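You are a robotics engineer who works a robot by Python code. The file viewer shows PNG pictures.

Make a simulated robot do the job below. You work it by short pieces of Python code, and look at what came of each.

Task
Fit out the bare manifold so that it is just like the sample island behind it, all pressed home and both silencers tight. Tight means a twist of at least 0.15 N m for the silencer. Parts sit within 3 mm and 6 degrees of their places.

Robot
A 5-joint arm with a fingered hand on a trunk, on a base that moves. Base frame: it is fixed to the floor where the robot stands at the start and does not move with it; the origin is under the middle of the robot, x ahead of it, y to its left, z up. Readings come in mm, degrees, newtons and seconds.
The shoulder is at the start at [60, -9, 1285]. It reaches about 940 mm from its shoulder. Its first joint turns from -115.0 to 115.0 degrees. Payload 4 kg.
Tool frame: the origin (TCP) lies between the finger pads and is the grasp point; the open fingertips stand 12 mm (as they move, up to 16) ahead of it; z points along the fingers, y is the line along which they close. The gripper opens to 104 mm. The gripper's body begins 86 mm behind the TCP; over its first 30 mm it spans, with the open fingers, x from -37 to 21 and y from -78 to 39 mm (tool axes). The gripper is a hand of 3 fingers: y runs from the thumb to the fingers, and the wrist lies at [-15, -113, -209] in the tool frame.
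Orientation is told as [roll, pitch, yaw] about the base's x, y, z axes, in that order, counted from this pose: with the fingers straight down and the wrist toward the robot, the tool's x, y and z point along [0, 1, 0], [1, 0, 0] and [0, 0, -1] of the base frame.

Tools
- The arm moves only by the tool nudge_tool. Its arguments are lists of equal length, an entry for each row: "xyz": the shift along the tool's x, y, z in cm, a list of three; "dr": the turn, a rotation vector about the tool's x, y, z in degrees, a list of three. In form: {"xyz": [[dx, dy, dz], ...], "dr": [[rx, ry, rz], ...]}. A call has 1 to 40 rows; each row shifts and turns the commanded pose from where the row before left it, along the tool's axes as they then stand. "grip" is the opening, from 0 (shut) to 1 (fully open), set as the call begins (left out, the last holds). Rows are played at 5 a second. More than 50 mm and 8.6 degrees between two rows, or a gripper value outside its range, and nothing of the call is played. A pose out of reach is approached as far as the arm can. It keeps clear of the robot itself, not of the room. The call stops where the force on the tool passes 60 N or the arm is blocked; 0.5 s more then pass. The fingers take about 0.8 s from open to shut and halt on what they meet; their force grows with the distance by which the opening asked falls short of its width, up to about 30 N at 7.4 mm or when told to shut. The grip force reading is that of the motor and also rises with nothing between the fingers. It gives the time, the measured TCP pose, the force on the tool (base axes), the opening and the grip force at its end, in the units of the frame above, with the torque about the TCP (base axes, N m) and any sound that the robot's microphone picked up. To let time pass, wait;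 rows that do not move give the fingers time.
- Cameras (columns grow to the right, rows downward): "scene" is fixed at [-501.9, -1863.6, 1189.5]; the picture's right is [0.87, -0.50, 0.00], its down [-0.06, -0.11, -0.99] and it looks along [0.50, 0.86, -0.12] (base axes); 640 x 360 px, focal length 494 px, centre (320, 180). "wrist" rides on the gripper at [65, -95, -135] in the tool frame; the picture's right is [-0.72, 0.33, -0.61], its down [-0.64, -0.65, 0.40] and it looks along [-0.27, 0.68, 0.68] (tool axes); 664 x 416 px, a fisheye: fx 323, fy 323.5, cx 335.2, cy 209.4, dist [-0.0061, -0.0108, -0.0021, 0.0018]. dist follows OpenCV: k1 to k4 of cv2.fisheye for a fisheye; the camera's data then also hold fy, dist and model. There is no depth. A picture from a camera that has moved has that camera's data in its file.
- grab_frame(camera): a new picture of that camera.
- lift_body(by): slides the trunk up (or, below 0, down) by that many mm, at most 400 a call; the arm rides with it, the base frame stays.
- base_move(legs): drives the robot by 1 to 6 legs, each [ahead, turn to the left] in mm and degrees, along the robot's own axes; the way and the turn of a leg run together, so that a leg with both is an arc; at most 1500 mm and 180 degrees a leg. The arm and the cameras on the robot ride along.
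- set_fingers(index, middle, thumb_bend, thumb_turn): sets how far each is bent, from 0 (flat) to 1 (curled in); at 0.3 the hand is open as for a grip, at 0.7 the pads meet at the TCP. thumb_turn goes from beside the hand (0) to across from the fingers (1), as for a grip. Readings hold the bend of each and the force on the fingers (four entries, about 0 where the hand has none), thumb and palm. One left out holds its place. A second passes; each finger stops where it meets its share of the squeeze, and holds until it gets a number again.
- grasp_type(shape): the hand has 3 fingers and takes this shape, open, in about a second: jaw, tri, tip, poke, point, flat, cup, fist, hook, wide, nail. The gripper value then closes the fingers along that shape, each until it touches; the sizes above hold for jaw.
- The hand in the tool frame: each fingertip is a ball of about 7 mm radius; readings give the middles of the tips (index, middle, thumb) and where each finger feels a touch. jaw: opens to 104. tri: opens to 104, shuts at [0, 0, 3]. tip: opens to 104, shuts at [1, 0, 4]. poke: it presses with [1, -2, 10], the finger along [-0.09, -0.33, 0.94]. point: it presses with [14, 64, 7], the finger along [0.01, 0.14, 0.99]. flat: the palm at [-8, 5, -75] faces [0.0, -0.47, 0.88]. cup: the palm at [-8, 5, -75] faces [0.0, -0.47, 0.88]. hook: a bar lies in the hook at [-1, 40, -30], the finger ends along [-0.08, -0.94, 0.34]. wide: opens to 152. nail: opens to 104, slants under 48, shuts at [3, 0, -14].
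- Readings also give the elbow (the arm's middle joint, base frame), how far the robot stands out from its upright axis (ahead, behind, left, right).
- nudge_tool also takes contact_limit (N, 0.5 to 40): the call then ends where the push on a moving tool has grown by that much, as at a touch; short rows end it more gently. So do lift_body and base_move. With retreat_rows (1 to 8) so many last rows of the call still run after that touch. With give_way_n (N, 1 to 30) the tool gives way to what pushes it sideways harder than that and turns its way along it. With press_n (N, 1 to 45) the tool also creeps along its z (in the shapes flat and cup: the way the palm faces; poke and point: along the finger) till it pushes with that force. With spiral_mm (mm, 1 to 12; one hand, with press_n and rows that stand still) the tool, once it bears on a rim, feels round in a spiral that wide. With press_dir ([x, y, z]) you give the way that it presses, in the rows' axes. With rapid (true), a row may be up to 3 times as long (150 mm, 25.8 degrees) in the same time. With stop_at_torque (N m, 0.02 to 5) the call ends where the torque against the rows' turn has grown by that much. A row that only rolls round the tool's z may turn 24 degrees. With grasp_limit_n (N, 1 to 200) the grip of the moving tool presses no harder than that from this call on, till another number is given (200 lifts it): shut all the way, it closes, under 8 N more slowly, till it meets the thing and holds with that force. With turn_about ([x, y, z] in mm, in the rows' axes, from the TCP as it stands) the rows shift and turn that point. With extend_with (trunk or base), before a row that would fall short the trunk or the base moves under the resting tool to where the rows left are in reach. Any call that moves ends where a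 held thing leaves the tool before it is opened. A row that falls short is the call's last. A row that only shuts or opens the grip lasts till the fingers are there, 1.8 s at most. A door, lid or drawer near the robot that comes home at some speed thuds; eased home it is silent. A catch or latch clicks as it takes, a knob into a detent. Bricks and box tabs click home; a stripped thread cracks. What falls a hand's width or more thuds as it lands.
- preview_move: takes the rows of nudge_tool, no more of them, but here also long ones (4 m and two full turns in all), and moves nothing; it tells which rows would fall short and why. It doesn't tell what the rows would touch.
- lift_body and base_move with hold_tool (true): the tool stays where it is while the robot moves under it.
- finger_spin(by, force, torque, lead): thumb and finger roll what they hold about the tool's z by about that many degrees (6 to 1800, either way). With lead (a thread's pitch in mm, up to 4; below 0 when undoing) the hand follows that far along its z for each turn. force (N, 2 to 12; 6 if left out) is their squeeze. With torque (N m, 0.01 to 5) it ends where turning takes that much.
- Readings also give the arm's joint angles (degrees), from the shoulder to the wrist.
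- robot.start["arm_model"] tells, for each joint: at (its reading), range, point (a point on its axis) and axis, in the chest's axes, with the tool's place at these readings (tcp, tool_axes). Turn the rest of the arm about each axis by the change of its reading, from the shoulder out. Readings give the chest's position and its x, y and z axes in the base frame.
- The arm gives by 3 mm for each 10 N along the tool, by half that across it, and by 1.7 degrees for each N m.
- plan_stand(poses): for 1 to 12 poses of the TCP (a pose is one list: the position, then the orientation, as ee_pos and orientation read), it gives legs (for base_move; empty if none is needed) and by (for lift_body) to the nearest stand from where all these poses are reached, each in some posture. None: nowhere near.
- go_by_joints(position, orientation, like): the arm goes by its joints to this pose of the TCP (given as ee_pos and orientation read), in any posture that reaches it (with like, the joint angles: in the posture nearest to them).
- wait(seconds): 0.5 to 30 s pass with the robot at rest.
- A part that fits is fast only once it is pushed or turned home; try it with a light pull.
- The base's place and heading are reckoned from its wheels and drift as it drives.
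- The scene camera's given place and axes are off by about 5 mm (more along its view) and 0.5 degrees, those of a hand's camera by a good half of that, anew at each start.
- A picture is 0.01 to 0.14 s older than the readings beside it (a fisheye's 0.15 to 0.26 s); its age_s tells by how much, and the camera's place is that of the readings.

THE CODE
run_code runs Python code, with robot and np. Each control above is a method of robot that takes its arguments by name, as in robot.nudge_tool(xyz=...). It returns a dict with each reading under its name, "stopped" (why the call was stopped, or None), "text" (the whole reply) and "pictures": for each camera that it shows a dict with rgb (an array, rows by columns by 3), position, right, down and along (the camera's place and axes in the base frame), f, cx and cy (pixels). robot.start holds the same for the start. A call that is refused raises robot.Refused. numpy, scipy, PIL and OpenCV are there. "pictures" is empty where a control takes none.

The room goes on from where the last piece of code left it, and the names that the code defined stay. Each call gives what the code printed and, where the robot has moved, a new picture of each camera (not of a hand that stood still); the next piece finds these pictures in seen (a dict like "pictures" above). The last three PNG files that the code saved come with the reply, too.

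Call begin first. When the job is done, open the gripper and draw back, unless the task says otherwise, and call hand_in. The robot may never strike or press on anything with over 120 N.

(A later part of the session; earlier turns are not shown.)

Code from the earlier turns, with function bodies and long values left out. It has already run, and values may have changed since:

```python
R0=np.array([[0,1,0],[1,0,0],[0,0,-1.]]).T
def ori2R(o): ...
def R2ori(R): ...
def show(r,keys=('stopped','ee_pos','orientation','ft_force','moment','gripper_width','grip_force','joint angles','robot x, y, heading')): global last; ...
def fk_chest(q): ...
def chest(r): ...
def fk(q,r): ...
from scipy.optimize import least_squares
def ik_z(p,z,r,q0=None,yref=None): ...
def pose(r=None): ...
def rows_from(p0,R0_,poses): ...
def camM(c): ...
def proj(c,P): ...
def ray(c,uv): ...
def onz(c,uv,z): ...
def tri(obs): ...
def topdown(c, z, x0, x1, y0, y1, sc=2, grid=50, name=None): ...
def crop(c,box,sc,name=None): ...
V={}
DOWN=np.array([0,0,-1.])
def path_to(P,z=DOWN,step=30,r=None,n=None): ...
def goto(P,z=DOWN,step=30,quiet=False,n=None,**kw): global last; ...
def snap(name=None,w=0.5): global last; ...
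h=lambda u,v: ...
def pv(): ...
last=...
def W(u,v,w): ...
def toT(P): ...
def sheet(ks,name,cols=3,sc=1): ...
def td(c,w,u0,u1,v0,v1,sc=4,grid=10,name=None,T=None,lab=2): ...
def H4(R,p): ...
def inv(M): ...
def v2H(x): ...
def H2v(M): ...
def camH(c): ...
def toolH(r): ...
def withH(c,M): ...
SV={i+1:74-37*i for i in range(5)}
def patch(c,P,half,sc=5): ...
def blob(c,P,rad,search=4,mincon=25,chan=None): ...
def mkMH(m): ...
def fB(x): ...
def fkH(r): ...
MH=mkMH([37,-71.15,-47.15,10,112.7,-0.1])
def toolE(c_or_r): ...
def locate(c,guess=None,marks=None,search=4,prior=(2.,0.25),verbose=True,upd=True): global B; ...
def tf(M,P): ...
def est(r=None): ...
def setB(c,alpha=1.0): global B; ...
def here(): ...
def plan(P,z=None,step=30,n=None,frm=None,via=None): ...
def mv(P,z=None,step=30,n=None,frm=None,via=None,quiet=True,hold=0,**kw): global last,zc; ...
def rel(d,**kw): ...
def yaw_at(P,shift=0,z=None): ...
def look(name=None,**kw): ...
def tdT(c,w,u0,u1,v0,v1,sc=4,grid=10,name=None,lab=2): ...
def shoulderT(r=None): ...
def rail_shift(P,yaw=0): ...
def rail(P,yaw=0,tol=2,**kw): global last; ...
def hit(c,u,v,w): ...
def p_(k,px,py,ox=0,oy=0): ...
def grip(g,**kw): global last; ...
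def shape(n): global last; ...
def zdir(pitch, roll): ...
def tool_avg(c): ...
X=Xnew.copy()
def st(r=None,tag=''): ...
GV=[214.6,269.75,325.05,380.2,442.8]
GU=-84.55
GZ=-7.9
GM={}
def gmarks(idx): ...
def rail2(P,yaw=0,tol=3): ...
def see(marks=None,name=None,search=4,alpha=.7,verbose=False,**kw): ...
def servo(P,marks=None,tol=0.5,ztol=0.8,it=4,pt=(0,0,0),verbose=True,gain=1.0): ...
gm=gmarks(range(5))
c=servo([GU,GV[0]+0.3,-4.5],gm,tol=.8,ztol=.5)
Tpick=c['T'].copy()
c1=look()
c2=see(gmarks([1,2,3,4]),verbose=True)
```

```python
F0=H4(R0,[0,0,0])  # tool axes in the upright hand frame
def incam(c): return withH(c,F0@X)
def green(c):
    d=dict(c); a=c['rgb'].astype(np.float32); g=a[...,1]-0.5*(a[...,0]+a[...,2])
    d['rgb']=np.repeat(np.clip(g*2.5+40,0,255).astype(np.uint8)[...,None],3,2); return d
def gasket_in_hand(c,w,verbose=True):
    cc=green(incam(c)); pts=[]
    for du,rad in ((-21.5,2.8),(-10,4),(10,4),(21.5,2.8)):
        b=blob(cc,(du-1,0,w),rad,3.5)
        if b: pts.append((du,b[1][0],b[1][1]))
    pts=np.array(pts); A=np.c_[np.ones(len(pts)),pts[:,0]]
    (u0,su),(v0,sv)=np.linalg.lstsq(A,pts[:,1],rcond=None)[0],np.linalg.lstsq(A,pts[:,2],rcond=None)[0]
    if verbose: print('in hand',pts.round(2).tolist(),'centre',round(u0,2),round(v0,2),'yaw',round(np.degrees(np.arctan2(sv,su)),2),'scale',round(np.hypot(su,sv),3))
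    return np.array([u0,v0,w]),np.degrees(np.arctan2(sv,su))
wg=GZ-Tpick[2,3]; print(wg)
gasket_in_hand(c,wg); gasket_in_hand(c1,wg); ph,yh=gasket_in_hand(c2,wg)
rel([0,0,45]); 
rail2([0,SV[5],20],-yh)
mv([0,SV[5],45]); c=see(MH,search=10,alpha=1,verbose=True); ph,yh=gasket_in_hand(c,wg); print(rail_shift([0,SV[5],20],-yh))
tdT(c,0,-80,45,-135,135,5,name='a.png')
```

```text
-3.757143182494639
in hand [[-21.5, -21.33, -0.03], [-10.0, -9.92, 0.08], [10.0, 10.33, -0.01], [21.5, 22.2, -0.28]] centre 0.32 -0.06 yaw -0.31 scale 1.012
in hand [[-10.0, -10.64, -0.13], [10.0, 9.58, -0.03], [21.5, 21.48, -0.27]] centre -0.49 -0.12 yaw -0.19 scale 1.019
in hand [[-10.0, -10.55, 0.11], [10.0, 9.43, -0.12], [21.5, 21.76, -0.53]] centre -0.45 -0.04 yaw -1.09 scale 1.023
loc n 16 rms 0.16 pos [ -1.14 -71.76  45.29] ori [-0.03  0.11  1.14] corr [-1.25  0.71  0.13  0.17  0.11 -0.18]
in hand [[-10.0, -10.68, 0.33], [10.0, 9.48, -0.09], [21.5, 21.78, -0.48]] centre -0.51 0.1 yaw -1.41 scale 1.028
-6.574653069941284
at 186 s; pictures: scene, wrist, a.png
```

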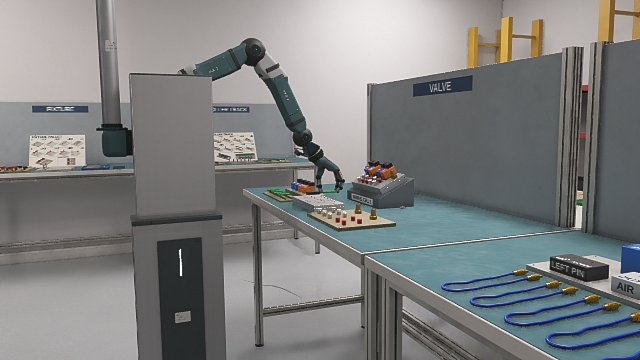

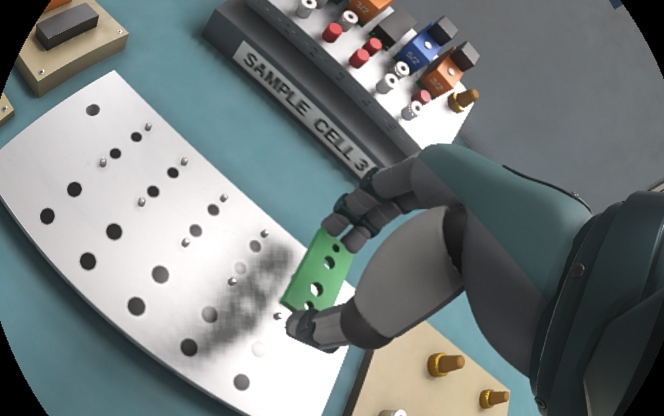

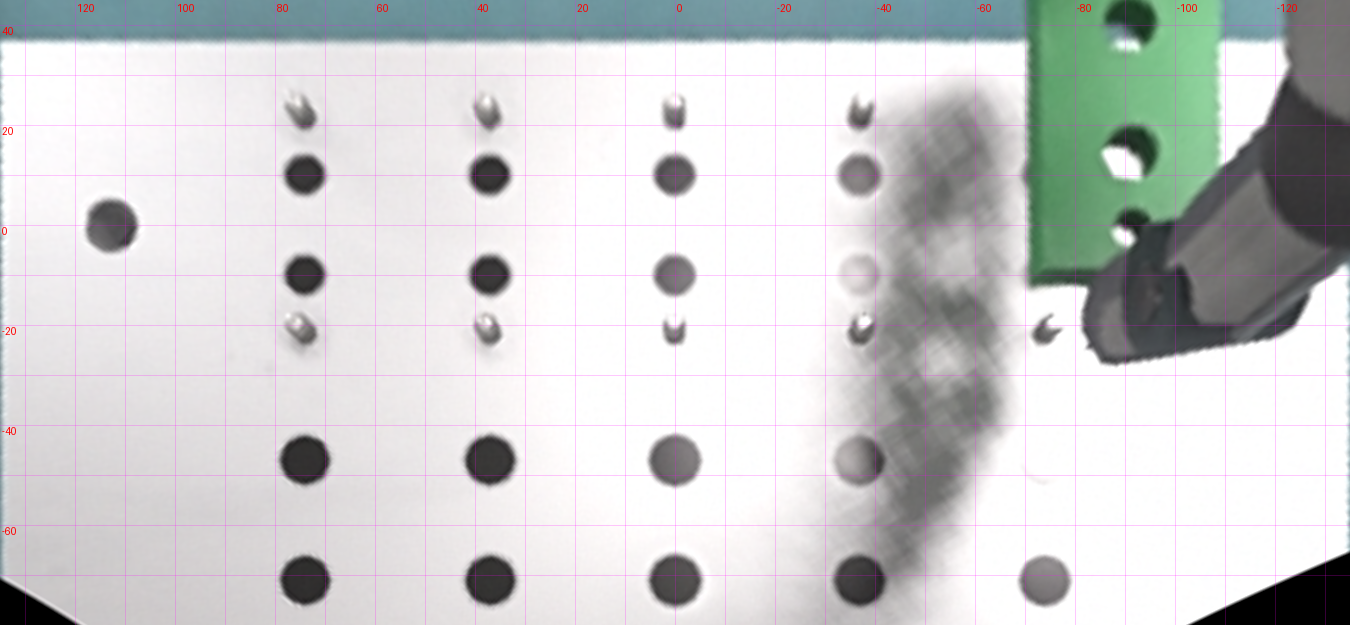

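```python
ph=np.array([-0.5,-0.08,wg]); yh=-0.3
def tp(p): return R0.T@np.array(p)   # upright hand frame -> tool
print(rail([0,SV[5],20],-yh,tol=2))
mv([0,SV[5],24]); c=see(MH,alpha=1)
c=servo([0,SV[5],13.3],MH,tol=.35,ztol=1,pt=tp(ph),it=6)
crop(c,(220,190,400,350),6,'a.png'); st()
```

```text
pos [ -0.7 -67.   45.2] ori [-0.2 -0.   1.1] F [ 0.  -0.8  0.2] w 39.6 gf 0.0 ff [0.1, 0.0, 0.0, 0.1, 0.0, 0.0] STOP stopped in leg 1: the held thing left the tool; the commanded pose is now the measured one 
5.087047612085728
  servo n 16 err [ 0.71 -0.3  -7.74] ori [-0.09  0.11  0.59]
  servo n 16 err [ 0.6  -0.3  -1.25] ori [-0.06  0.2   0.59]
  servo n 17 err [ 0.86 -0.16 -1.74] ori [-0.05  0.29  0.59]
  servo n 16 err [-0.17  0.74 -1.01] ori [-0.11  0.55  0.53]
  servo n 16 err [ 0.1  -0.26 -1.12] ori [-0.05  0.71  0.55]
  servo n 16 err [ 0.14  0.29 -1.19] ori [-0.05  0.84  0.5 ]
  servo n 16 err [ 0.49  0.33 -0.82] ori [-0.05  0.88  0.52]
 pos [  0.2 -74.1  17.8] ori [-0.1  0.8  0.5] F [-4.4  1.4 16.3] w 42.8 gf 0.0 ff [0.0, 0.0, 0.0, 0.0, 17.0, 0.0]  {'touch': [None, None, [-2.6, -32.9, 10.7]]}
at 197 s; pictures: scene, wrist, a.png
```

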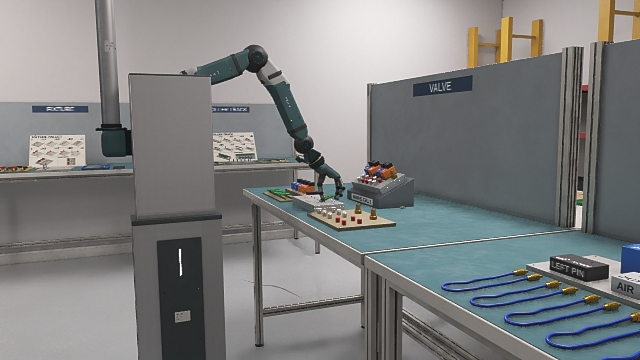

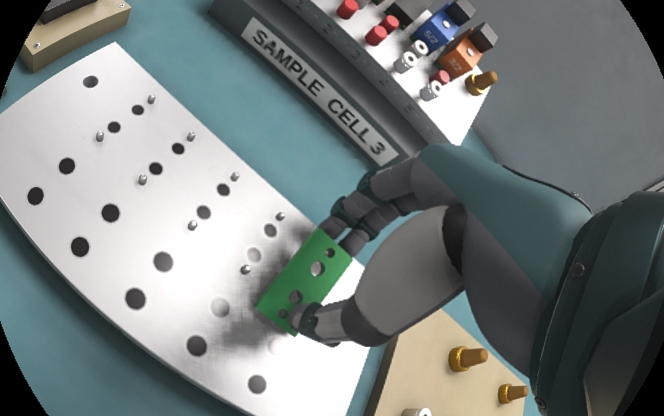

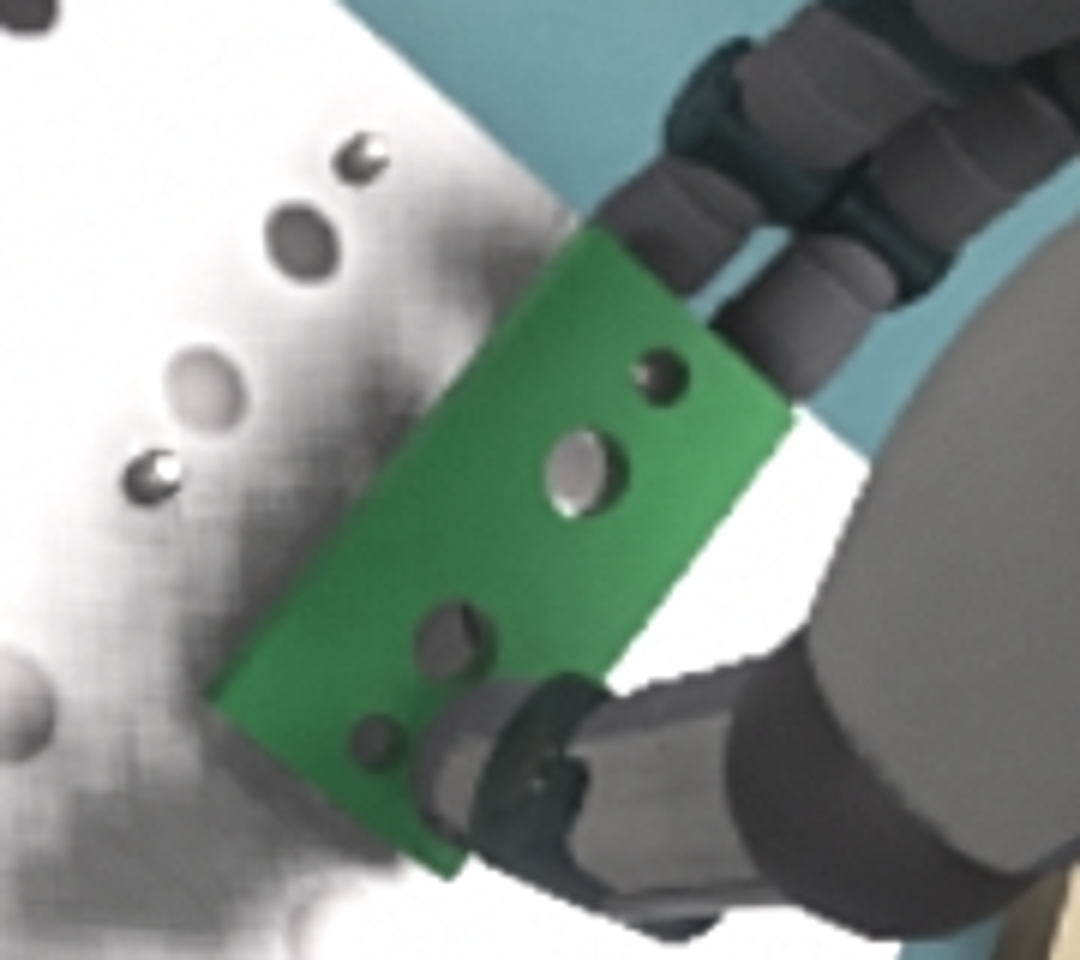

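```python
class Halt(Exception): pass
def chk(ok=False):
    if last['stopped'] and not ok: raise Halt(last['stopped'])
_mv=mv
def mv(P,*a,ok=False,**kw):
    r=_mv(P,*a,**kw); chk(ok); return r
_rail=rail
def rail(*a,**kw):
    sh=_rail(*a,**kw); chk(); return sh
rel([0,0,10],step=1.5); st()
rel([0,0,25],step=4); st()
c=see(MH,'f1',verbose=True)
mv([-10,-110,50]); c=see(MH,'f2',verbose=True)
sheet([tdT(V['f1'],5,-70,45,-135,-20,7),tdT(V['f2'],5,-70,45,-135,-20,7)],'a.png',2)
```

```text
pos [  1.3 -73.7  21.2] ori [-0.3  0.1  0.6] F [-1.  -0.2  2.4] w 39.5 gf 0.0 ff [0.1, 0.1, 0.1, 0.1, 2.3, 0.1]  {'touch': [None, None, [-0.4, -28.8, 11.3]]}
 pos [  0.4 -72.9  44.9] ori [-0.2  0.   0.6] F [-0.2 -0.2  0.6] w 41.5 gf 0.0 ff [0.0, 0.0, 0.0, 0.0, 0.0, 0.0]  
loc n 16 rms 0.13 pos [  0.2  -73.86  44.75] ori [-0.09  0.09  0.57] corr [ 0.32 -0.44 -0.03  0.11  0.09 -0.04]
loc n 18 rms 0.2 pos [  -9.87 -109.05   51.71] ori [-0.08  0.1  -3.  ] corr [-0.2   0.74  0.73  0.03  0.1   0.12]
at 202 s; pictures: scene, wrist, a.png
```

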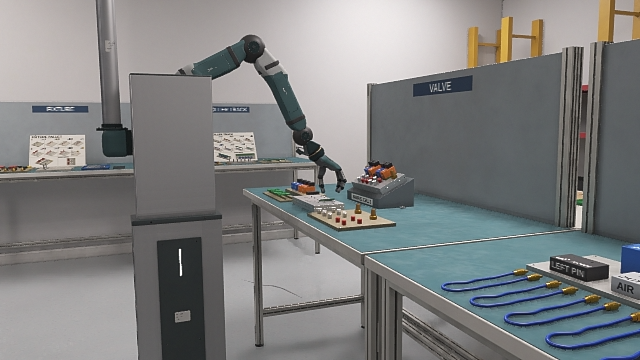

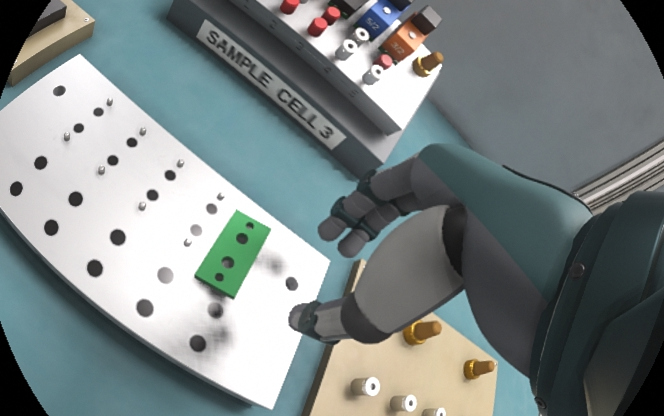

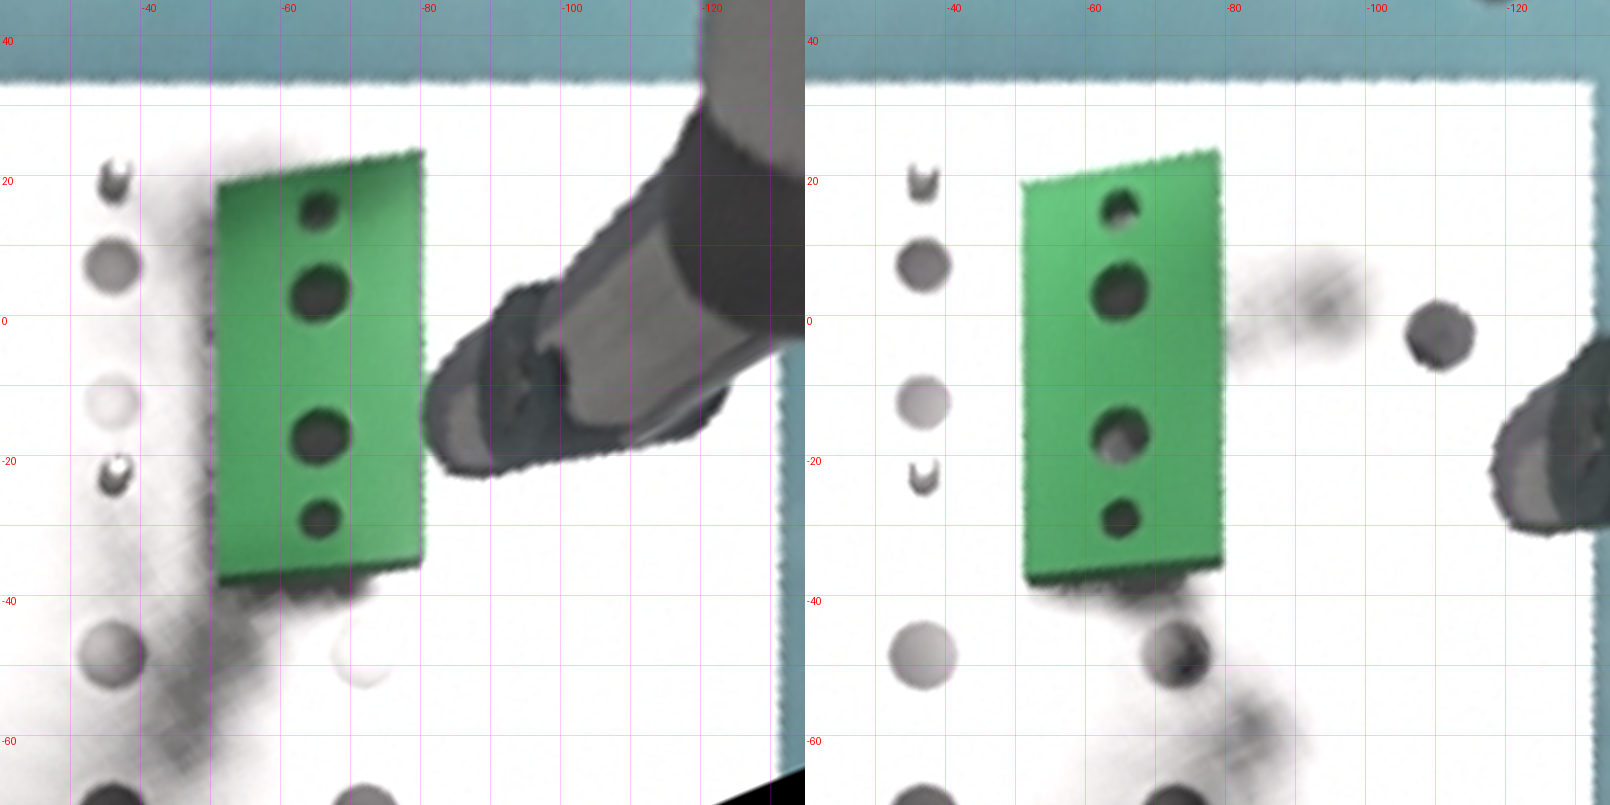

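```python
def p7(k,px,py,ox=0): return hit(V[k],45-py/7,-20-(px-ox)/7,5)
o1=[p7('f1',*p) for p in [(218,185),(425,149),(218,578),(423,561),(319,211),(320,292),(320,436),(320,519)]]
o2=[p7('f2',*p,805) for p in [(1021,184),(1220,149),(1026,577),(1223,560),(1120,208),(1119,291),(1119,435),(1120,518)]]
def gmod(L,Wd): return np.array([[L,Wd,0],[L,-Wd,0],[-L,Wd,0],[-L,-Wd,0],[21.5,0,0],[10,0,0],[-10,0,0],[-21.5,0,0]])
def f(x):
    P=tf(v2H(x[:6]),gmod(28.1,13.8)); return np.r_[(proj(V['f1']['cT'],P)-o1).ravel(),(proj(V['f2']['cT'],P)-o2).ravel()]
so=least_squares(f,[-9,-64,8,-15,0,0]); print(so.x.round(2),np.sqrt(np.mean(so.fun**2))); Gp=v2H(so.x)
print(tf(Gp,[[28,13.8,-5],[-28,13.8,-5],[28,13.8,0],[-28,13.8,0],[28,-13.8,0],[-28,-13.8,0]]).round(1))
crop(V['f2'],(150,170,310,330),6,'a.png')
```

```text
[ -9.12 -64.46   8.5  -14.72  -0.52   0.22] 0.3685762054574853
[[ 18.9 -52.2   0.4]
 [-37.1 -52.5  -0.1]
 [ 18.8 -51.    5.2]
 [-37.2 -51.3   4.8]
 [ 18.9 -77.7  12.2]
 [-37.1 -78.   11.8]]
at 202 s; pictures: a.png
```

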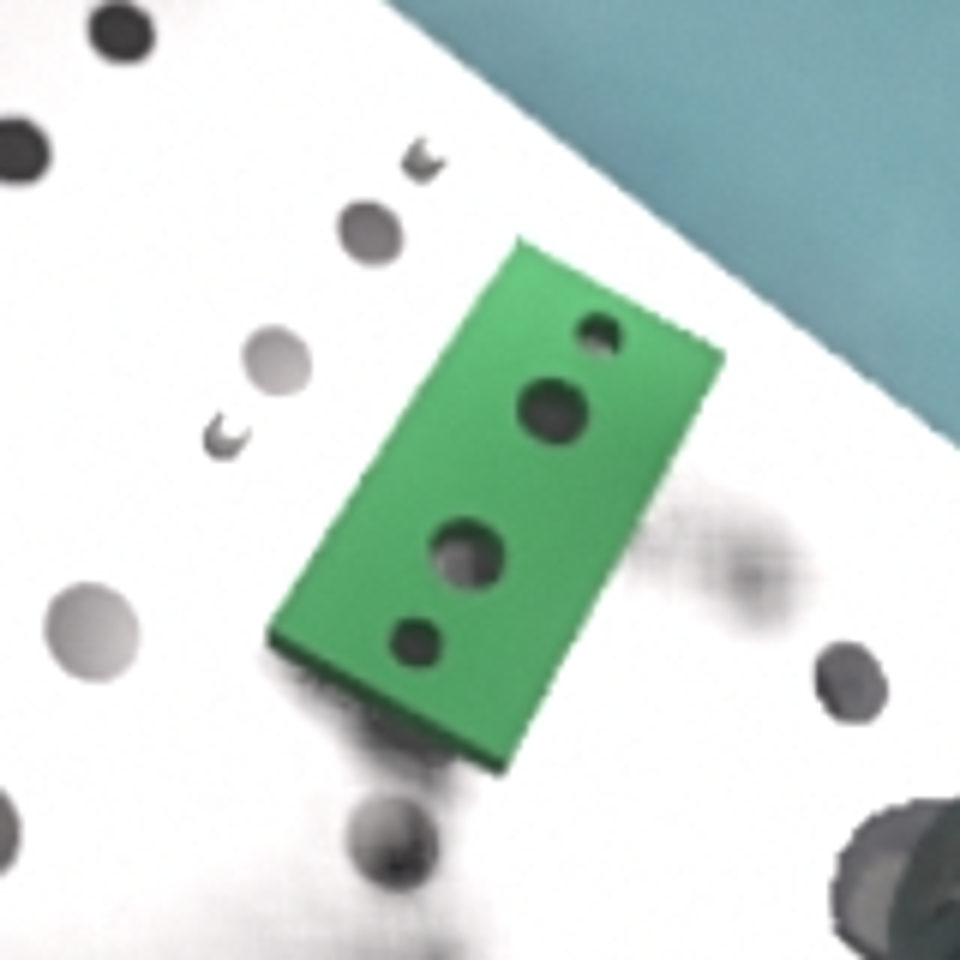

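```python
mv([-9,-65,45]); shape('tip'); grip(0.64); print(last['fingertips'])
grip(0.53); ft=np.array(last['fingertips']); print(ft); grip(0.64)
mv([-9,-65,24],z=zdir(1.2,0))
c=servo([-9.1,-64.8,20],MH,tol=.5,ztol=1.5)
print(tf(c['T'],last['fingertips']).round(2))
rel([0,0,12.2-c['T'][2,3]],step=2,contact_limit=2,ok=True); st()
c=see(MH,verbose=True); print(tf(c['T'],last['fingertips']).round(2))
crop(c,(220,190,400,350),6,'a.png')
```

```text
[[0.1, 38.6, 3.5], [-9.3, -4.2, -48.1], [0.2, -39.1, 3.8]]
[[  0.   34.2   4. ]
 [ -8.7  -3.2 -46.7]
 [  0.5 -35.8   3.6]]
  servo n 17 err [-0.69  1.16 -2.08] ori [-0.   -1.21  1.23]
  servo n 17 err [-0.17 -0.   -0.24] ori [ 0.07 -1.2   1.27]
[[ 31.03 -63.51  16.57]
 [-12.91 -73.64  66.85]
 [-50.36 -65.31  16.27]]
 pos [ -7.3 -64.7  11.5] ori [ 0.  -1.2  1.3] F [-1.5 -0.4  0.2] w 64.3 gf 0.0 ff [0.0, 0.0, 0.1, 0.1, 0.0, 0.1]  
loc n 17 rms 0.3 pos [ -7.42 -64.8   11.64] ori [ 0.06 -1.22  1.27] corr [ 0.03 -0.31  0.08  0.06 -0.01 -0.01]
[[ 32.55 -63.51   7.99]
 [-11.41 -73.64  58.25]
 [-48.84 -65.31   7.66]]
at 212 s; pictures: scene, wrist, a.png
```

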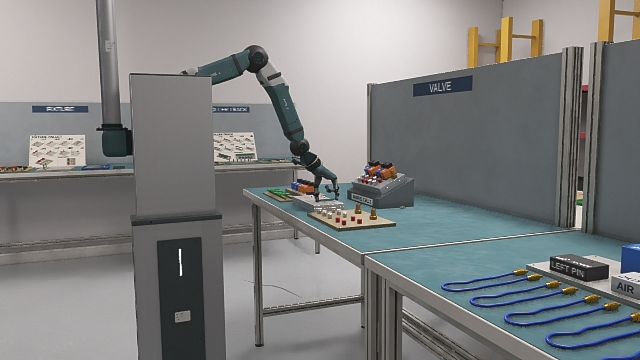

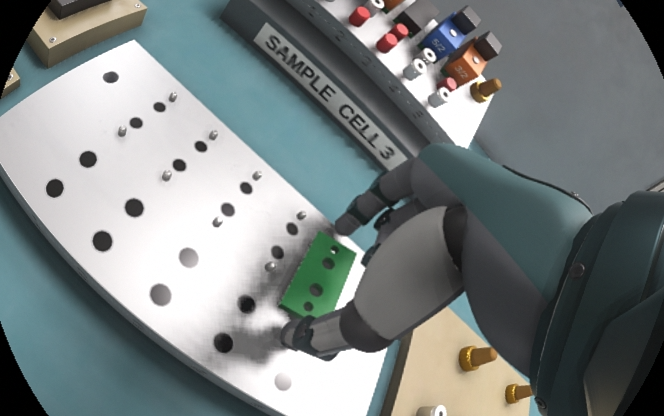

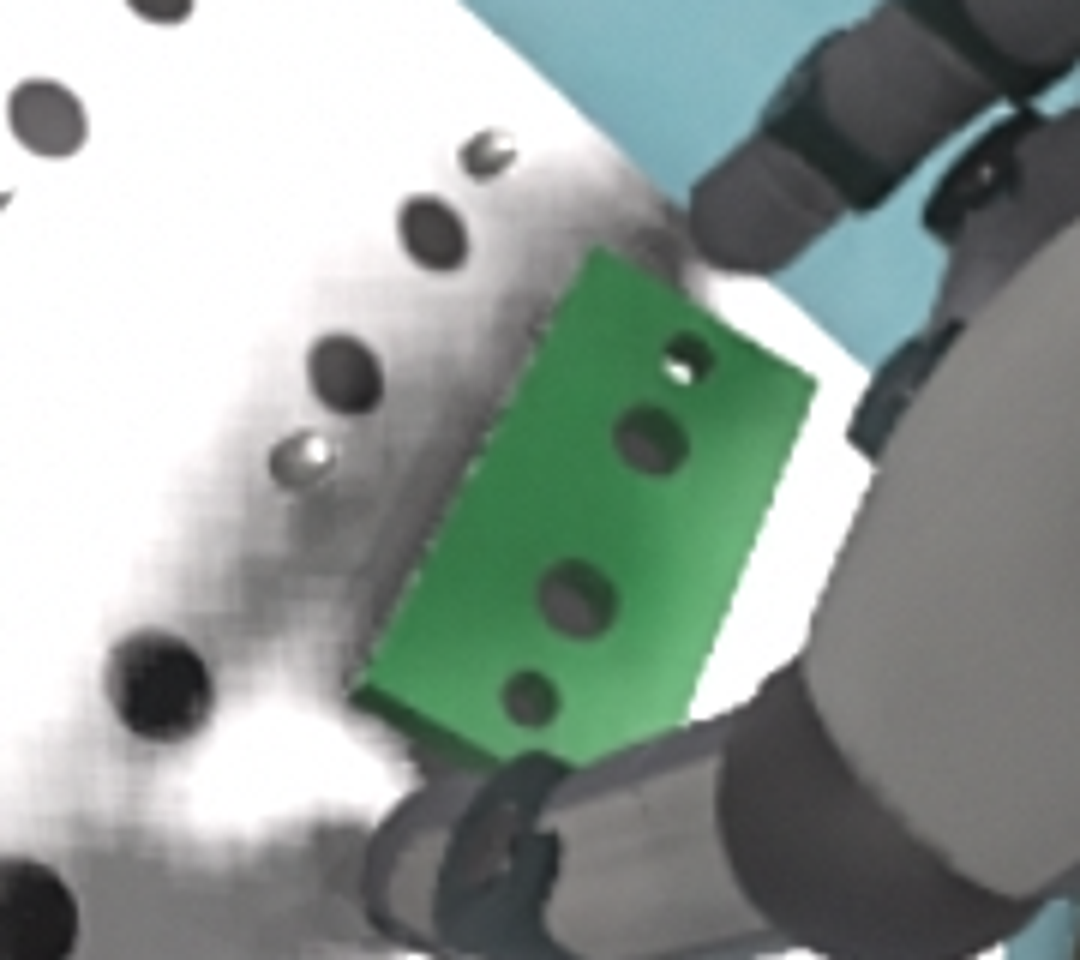

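```python
rel([-0.8,-1.0,0]); c=see(MH,verbose=True); print(tf(c['T'],last['fingertips']).round(2))
grip(0.47,grasp_limit_n=5); st(); chk()
c=see(MH,verbose=True); st(); print(tf(c['T'],last['fingertips']).round(2))
def gfit(c,G0,plane_fixed=True):
    """gasket holes in the plane of pose G0 (in T)"""
    cc=green(withH(c,inv(G0)@c['T']@X)); pts=[]
    for du,rad in ((-21.5,2.8),(-10,4),(10,4),(21.5,2.8)):
        b=blob(cc,(du,0,0),rad,3.5)
        if b: pts.append((du,b[1][0]-du,b[1][1]))
    return np.array(pts).round(2)
print(gfit(c,Gp))
crop(c,(220,190,400,350),6,'a.png')
```

```text
loc n 17 rms 0.3 pos [ -7.63 -65.77  11.6 ] ori [ 0.   -1.23  1.24] corr [-0.66 -0.67 -0.18  0.1  -0.03 -0.03]
[[ 32.34 -64.51   7.96]
 [-11.65 -74.56  58.22]
 [-49.06 -66.27   7.61]]
 pos [ -7.3 -65.6  12.2] ori [-0.1 -1.2  1.2] F [-0.2  0.2  0.1] w 51.0 gf 5.2 ff [4.4, 0.0, 0.1, 0.0, 4.5, 0.0]  {'touch': [[-0.4, 26.9, 3.8], None, [-0.1, -29.0, 3.7]]}
loc n 17 rms 0.31 pos [ -7.64 -65.82  11.55] ori [ 0.01 -1.24  1.23] corr [-0.35 -0.48 -0.12  0.11 -0.04 -0.01]
 pos [ -7.5 -65.7  11.6] ori [-0.1 -1.2  1.2] F [0.4 0.2 0. ] w 50.9 gf 5.3 ff [4.8, 0.0, 0.1, 0.0, 4.9, 0.0]  {'touch': [[-0.5, 27.0, 4.0], None, [-0.2, -29.2, 3.0]]}
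[[ 24.13 -64.73   7.94]
 [-12.55 -74.64  66.85]
 [-42.95 -66.48   7.69]]
[[-10.     1.09   0.2 ]
 [ 10.     1.28   0.28]
 [ 21.5    1.     0.58]]
at 215 s; pictures: scene, wrist, a.png
```

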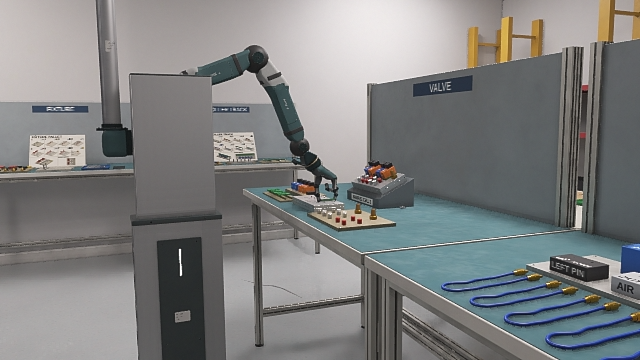

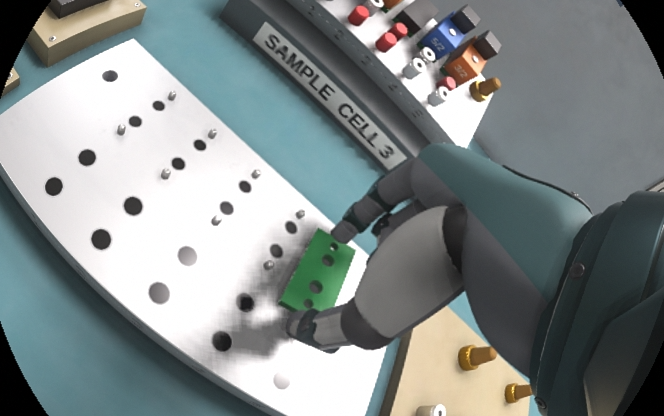

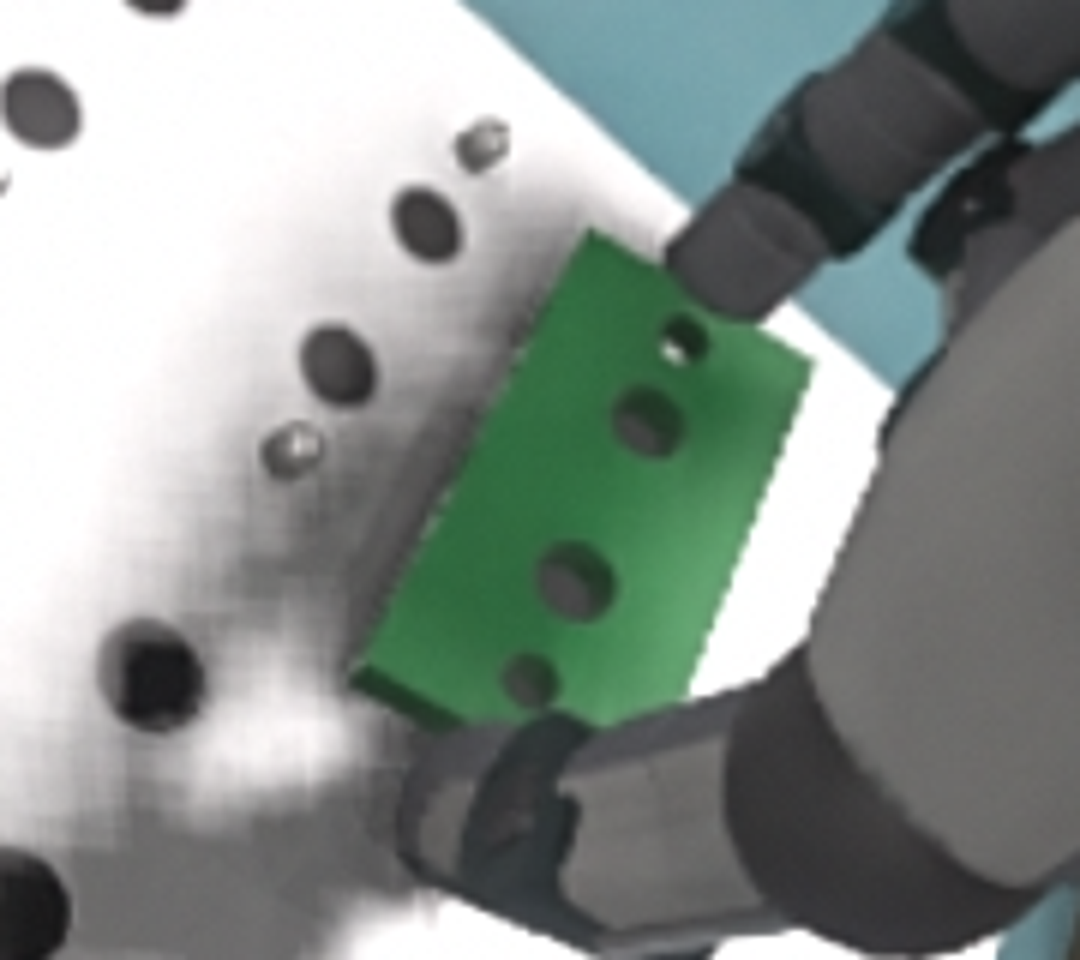

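```python
Gin=inv(c['T'])@Gp@v2H(np.array([1.15,0.25,0,0,0,0.5]))
pt=tf(Gin,[0,0,-4.3]); z0_=tf(c['T'],pt)[2]; print(z0_)
rel([0,0,5],step=2); st()
c=see(MH); print(gfit(c,c['T']@Gin))
c=servo([0,SV[5],z0_+4.5],MH,tol=.3,ztol=.8,pt=pt,it=5); st()
print(gfit(c,c['T']@Gin), H2v(c['T']@Gin).round(2))
crop(c,(220,190,400,350),6,'a.png')
```

```text
4.2837688791265425
 pos [ -8.2 -66.2  17.8] ori [-0.1 -1.2  1.2] F [-0.5  0.3 -0.8] w 51.2 gf 4.9 ff [4.6, 0.0, 0.0, 0.0, 4.7, 0.1]  {'touch': [[-0.5, 27.1, 3.9], None, [-0.1, -29.5, 2.6]]}
[[-10.    -0.21   0.35]
 [ 10.    -0.04   0.1 ]
 [ 21.5   -0.36   0.07]]
  servo n 17 err [ 8.26 -8.69 -1.42] ori [ 0.   -1.22  1.23]
  servo n 17 err [0.77 0.16 0.9 ] ori [-0.06 -0.96  0.47]
  servo n 17 err [-0.71 -0.43 -0.14] ori [-0.04 -1.05  0.48]
  servo n 17 err [-0.62 -0.42 -0.03] ori [-0.04 -1.03  0.48]
  servo n 17 err [ 1.13  1.21 -0.67] ori [-0.13 -1.    0.42]
  servo n 17 err [ 0.53  0.22 -0.43] ori [-0.06 -1.01  0.47]
 pos [ -0.  -74.4  16.7] ori [-0.1 -1.1  0.5] F [0.1 0.2 0.1] w 51.2 gf 5.3 ff [4.6, 0.0, 0.1, 0.0, 4.8, 0.0]  {'touch': [[-0.2, 27.2, 3.7], None, [0.0, -29.1, 3.0]]}
[[-10.    -0.26   0.36]
 [ 10.    -0.08   0.13]
 [ 21.5   -0.32   0.04]] [-5.400e-01 -7.312e+01  1.338e+01 -1.480e+01 -1.200e-01 -1.000e-02]
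at 222 s; pictures: scene, wrist, a.png
```

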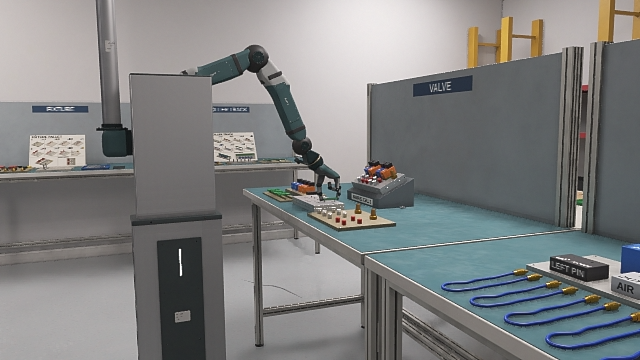

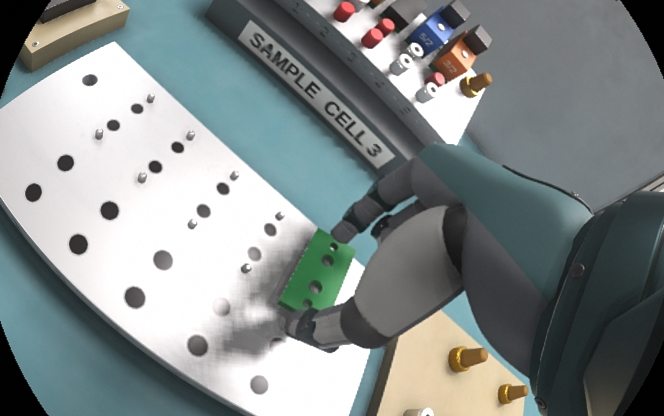

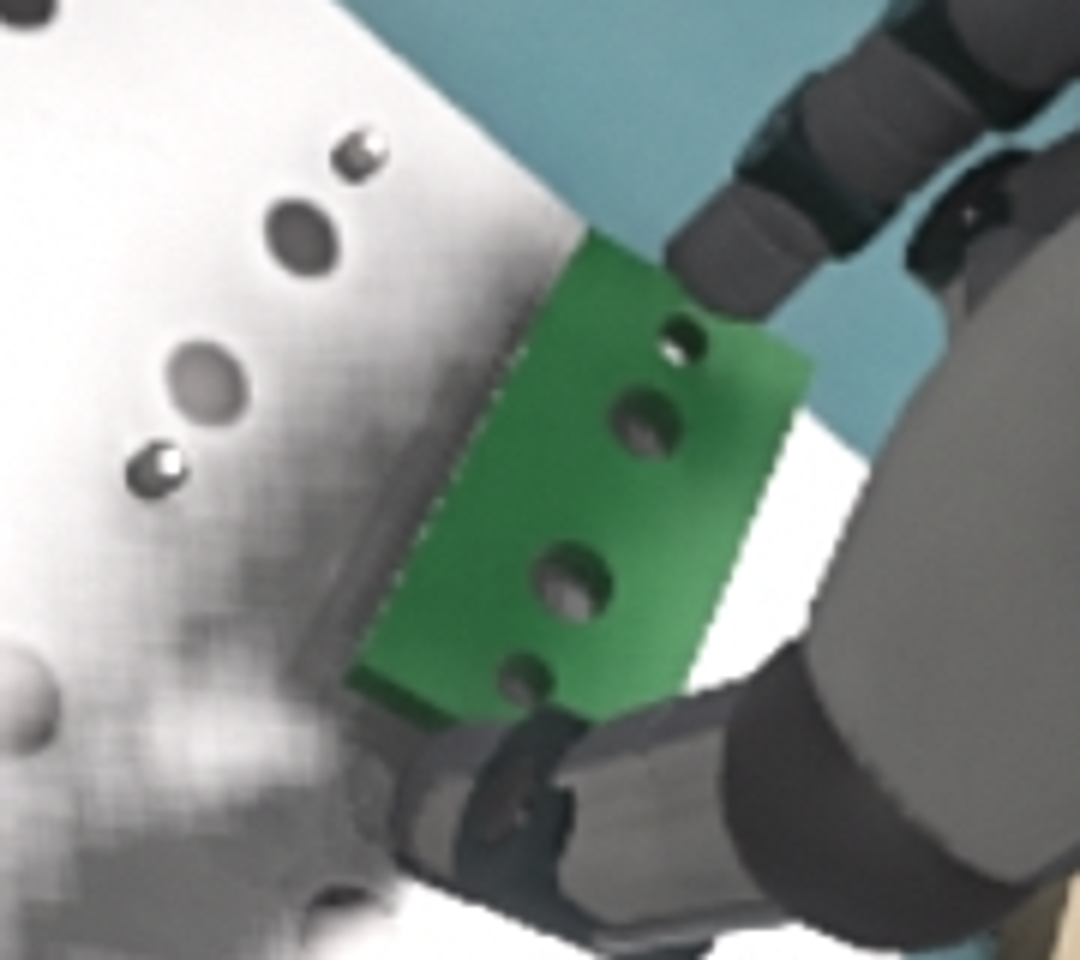

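```python
rel([0,0,-2],step=1,contact_limit=1.5,ok=True); st()
c=see(MH); print(tf(c['T'],pt).round(2),gfit(c,c['T']@Gin).tolist())
e=np.array([0.2,SV[5]-.15,0])-tf(c['T'],pt)
rel([e[0]*.7,e[1]*.7,11.7-c['T'][2,3]],step=1,contact_limit=1.5,ok=True); st()
c=see(MH); print(c['T'][:3,3].round(2),tf(c['T'],pt).round(2),gfit(c,c['T']@Gin).tolist()); st()
crop(c,(220,190,400,350),6,'a.png')
```

```text
pos [  0.5 -74.9  15.5] ori [-0.1 -1.1  0.5] F [ 1.   0.6 -0.9] w 51.2 gf 5.1 ff [4.6, 0.0, 0.0, 0.0, 4.7, 0.1]  {'touch': [[0.7, 26.9, 3.9], None, [0.0, -28.8, 3.1]]}
[ -0.31 -74.23   7.74] [[-10.0, -0.26, 0.39], [10.0, -0.05, 0.14], [21.5, -0.34, 0.07]]
 pos [  0.8 -74.4  11.8] ori [-0.1 -1.1  0.5] F [-1.1  0.1 -0.2] w 51.2 gf 4.1 ff [4.7, 0.0, 0.1, 0.1, 4.9, 0.0]  {'touch': [[0.3, 27.4, 4.0], None, [0.1, -28.8, 2.9]]}
[  1.24 -74.38  12.11] [  0.92 -73.88   4.84] [[-10.0, -0.19, 0.35], [10.0, -0.14, 0.13], [21.5, -0.38, 0.12]]
 pos [  1.1 -74.3  11.9] ori [-0.1 -1.   0.4] F [ 0.3 -0.   0.3] w 51.2 gf 5.3 ff [4.7, 0.1, 0.0, 0.0, 4.7, 0.0]  {'touch': [[0.0, 27.7, 3.8], None, [0.1, -29.1, 3.8]]}
at 225 s; pictures: scene, wrist, a.png
```

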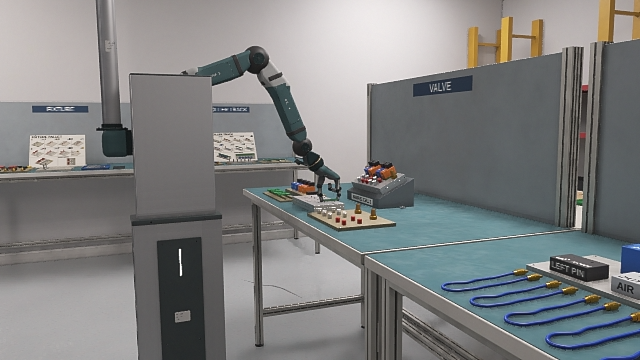

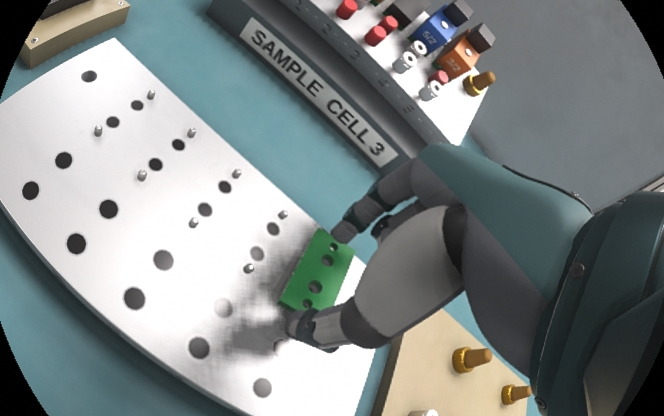

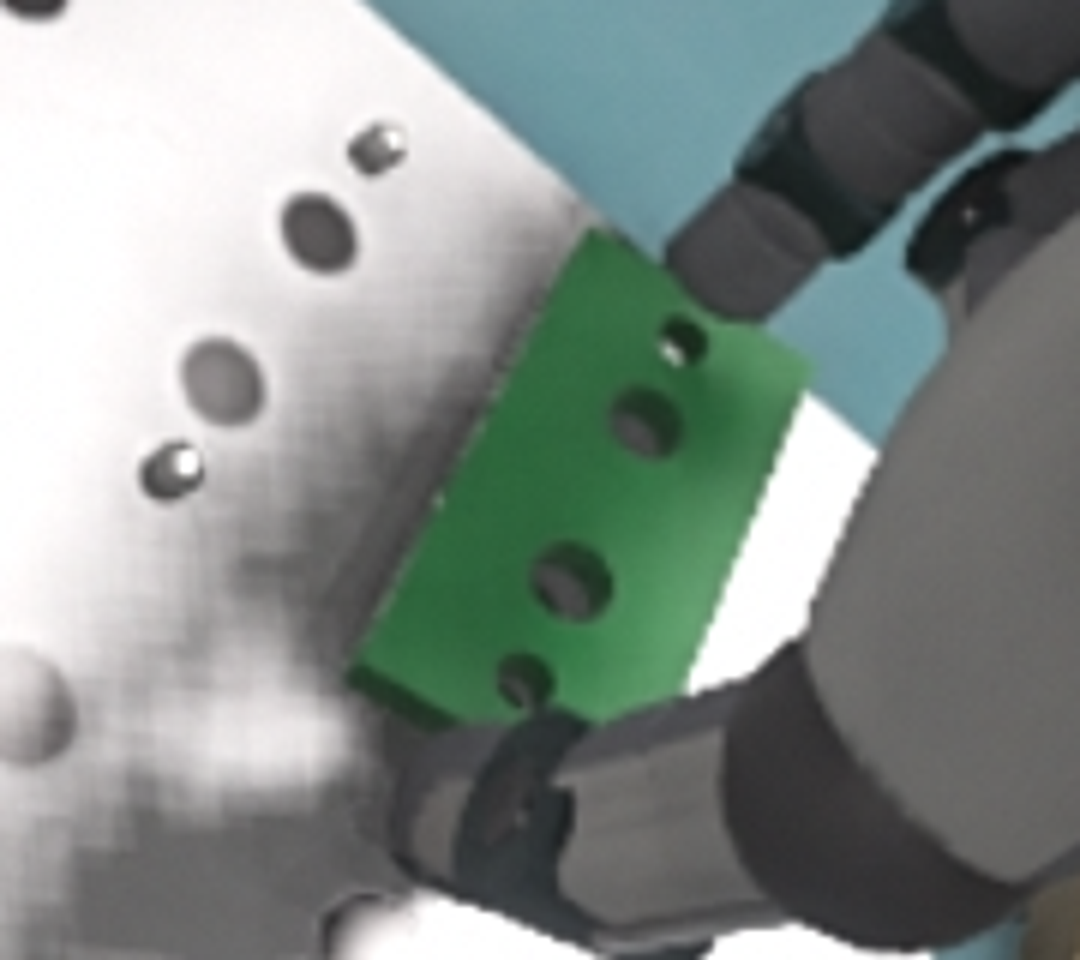

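```python
grip(0.60); st()
rel([0,0,30],step=6)
mv([-15,-105,45],z=DOWN); c=see(MH,verbose=True)
sheet([tdT(c,5,-50,45,-115,-20,8),crop(c,(150,150,340,340),4)],'a.png',2)
```

```text
pos [  1.1 -74.3  11.8] ori [-0.1 -1.1  0.4] F [-0.2 -0.1 -0.2] w 63.8 gf 0.0 ff [0.1, 0.0, 0.0, 0.0, 0.0, 0.0]  
loc n 19 rms 0.25 pos [ -15.62 -105.28   45.24] ori [-0.17  0.   -2.49] corr [-0.12  0.1  -0.46  0.03  0.   -0.03]
at 229 s; pictures: scene, wrist, a.png
```

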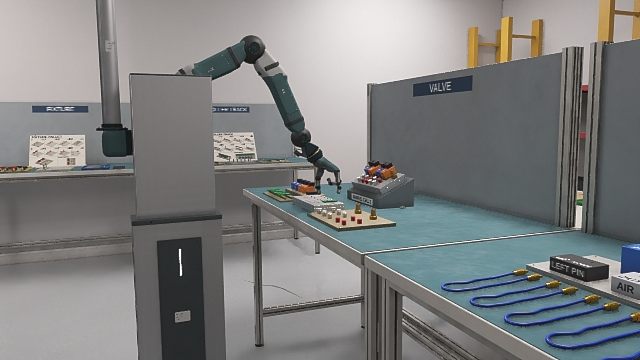

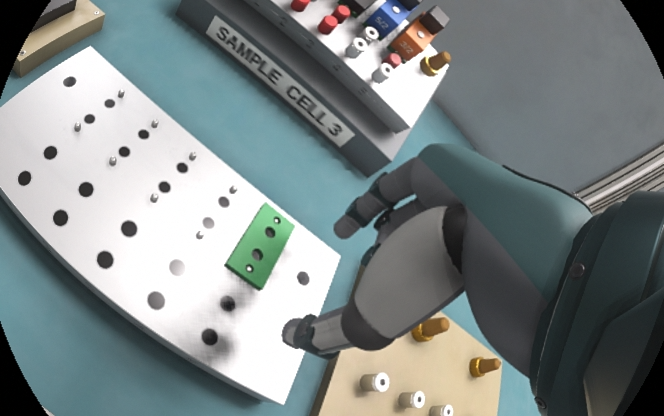

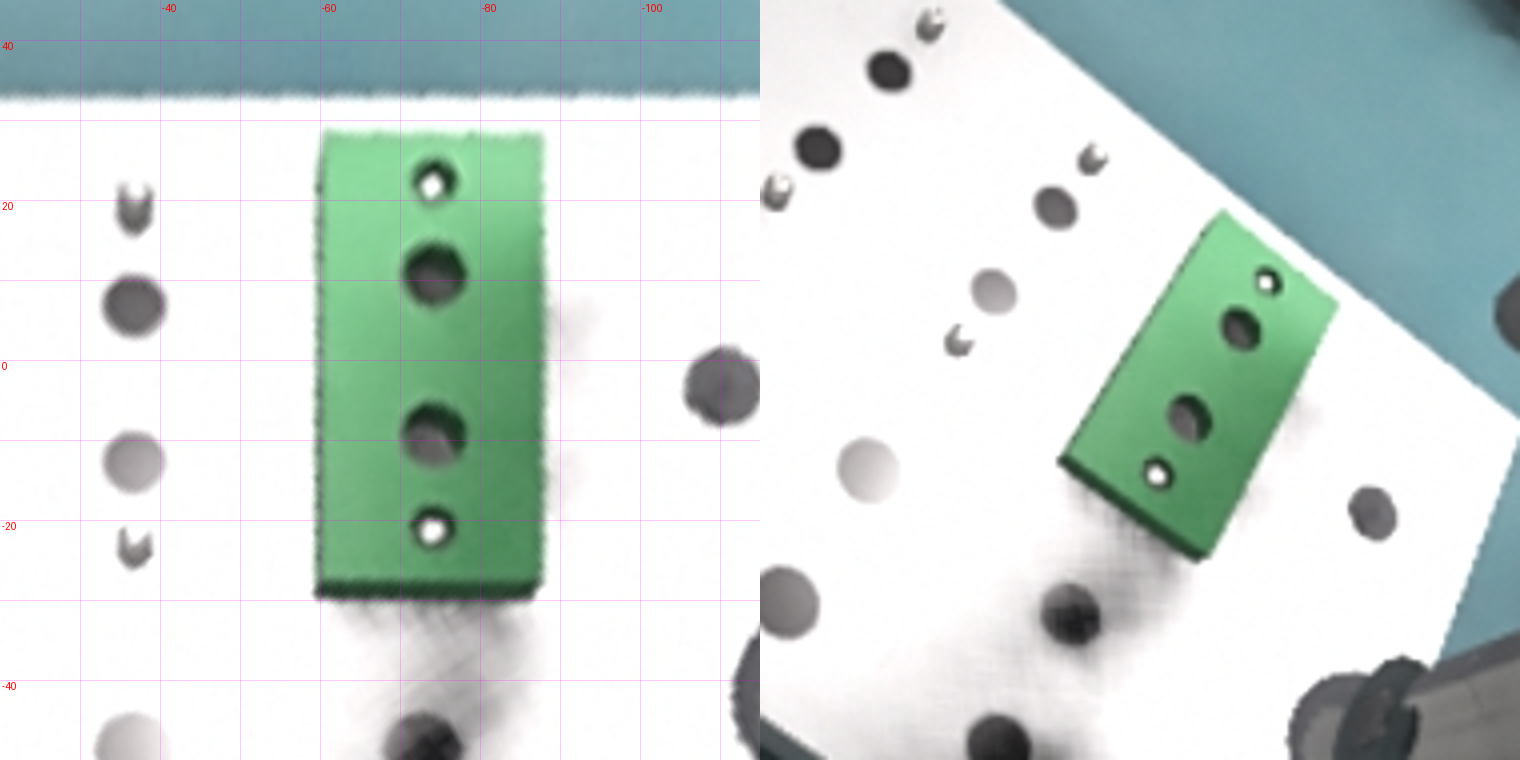

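```python
shape('poke'); print(last['fingertips']); c=see(MH); crop(c,(200,120,480,380),3,'b.png')
tip=np.array(last['fingertips'][0]); 
def gasket_on(c,i,z=5):
    cc=green(c['cT']); out=[]
    for du in (-10,10):
        b=blob(cc,(du,SV[i],z),4,3.5)
        out.append((b[1][:2]-[du,SV[i]]).round(2).tolist() if b else None)
    return out
print(gasket_on(c,5))
c=servo([0,SV[5],18],MH,tol=.8,ztol=2,pt=tip)
rel([0,0,-9],step=1,contact_limit=2,ok=True); st()
c=see(MH); print(tf(c['T'],last['fingertips']).round(2))
```

```text
[[2.1, 4.0, 4.4], [-9.1, -3.4, -41.3], [12.0, 3.1, -38.7]]
[[0.29, -0.15], [0.49, -0.3]]
  servo n 19 err [ 16.73  29.64 -23.74] ori [-0.16  0.1  -2.48]
  servo n 16 err [-0.36 -1.61  1.1 ] ori [0.14 0.3  0.17]
  servo n 16 err [0.13 0.35 0.01] ori [0.03 0.27 0.1 ]
 pos [  1.3 -76.3  15.3] ori [0.  0.2 0.1] F [-0.3 -0.2  0.7] w 0.1 gf 0.0 ff [0.9, 0.1, 0.0, 0.1, 0.1, 0.1] STOP stopped in row 9: the force on the tool changed by as much as was asked; the commanded pos {'touch': [[5.2, 3.1, 10.1], None, None]}
 pos [  1.4 -76.3  15.3] ori [0.  0.2 0.1] F [-0.3 -0.2  0.7] w 0.1 gf 0.0 ff [0.9, 0.1, 0.0, 0.1, 0.1, 0.1] STOP stopped in row 9: the force on the tool changed by as much as was asked; the commanded pos {'touch': [[5.2, 3.1, 10.1], None, None]}
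[[  1.33 -75.11  13.01]
 [ -2.8  -86.23  62.93]
 [ -1.65 -70.52  57.33]]
at 238 s; pictures: scene, wrist, b.png
```

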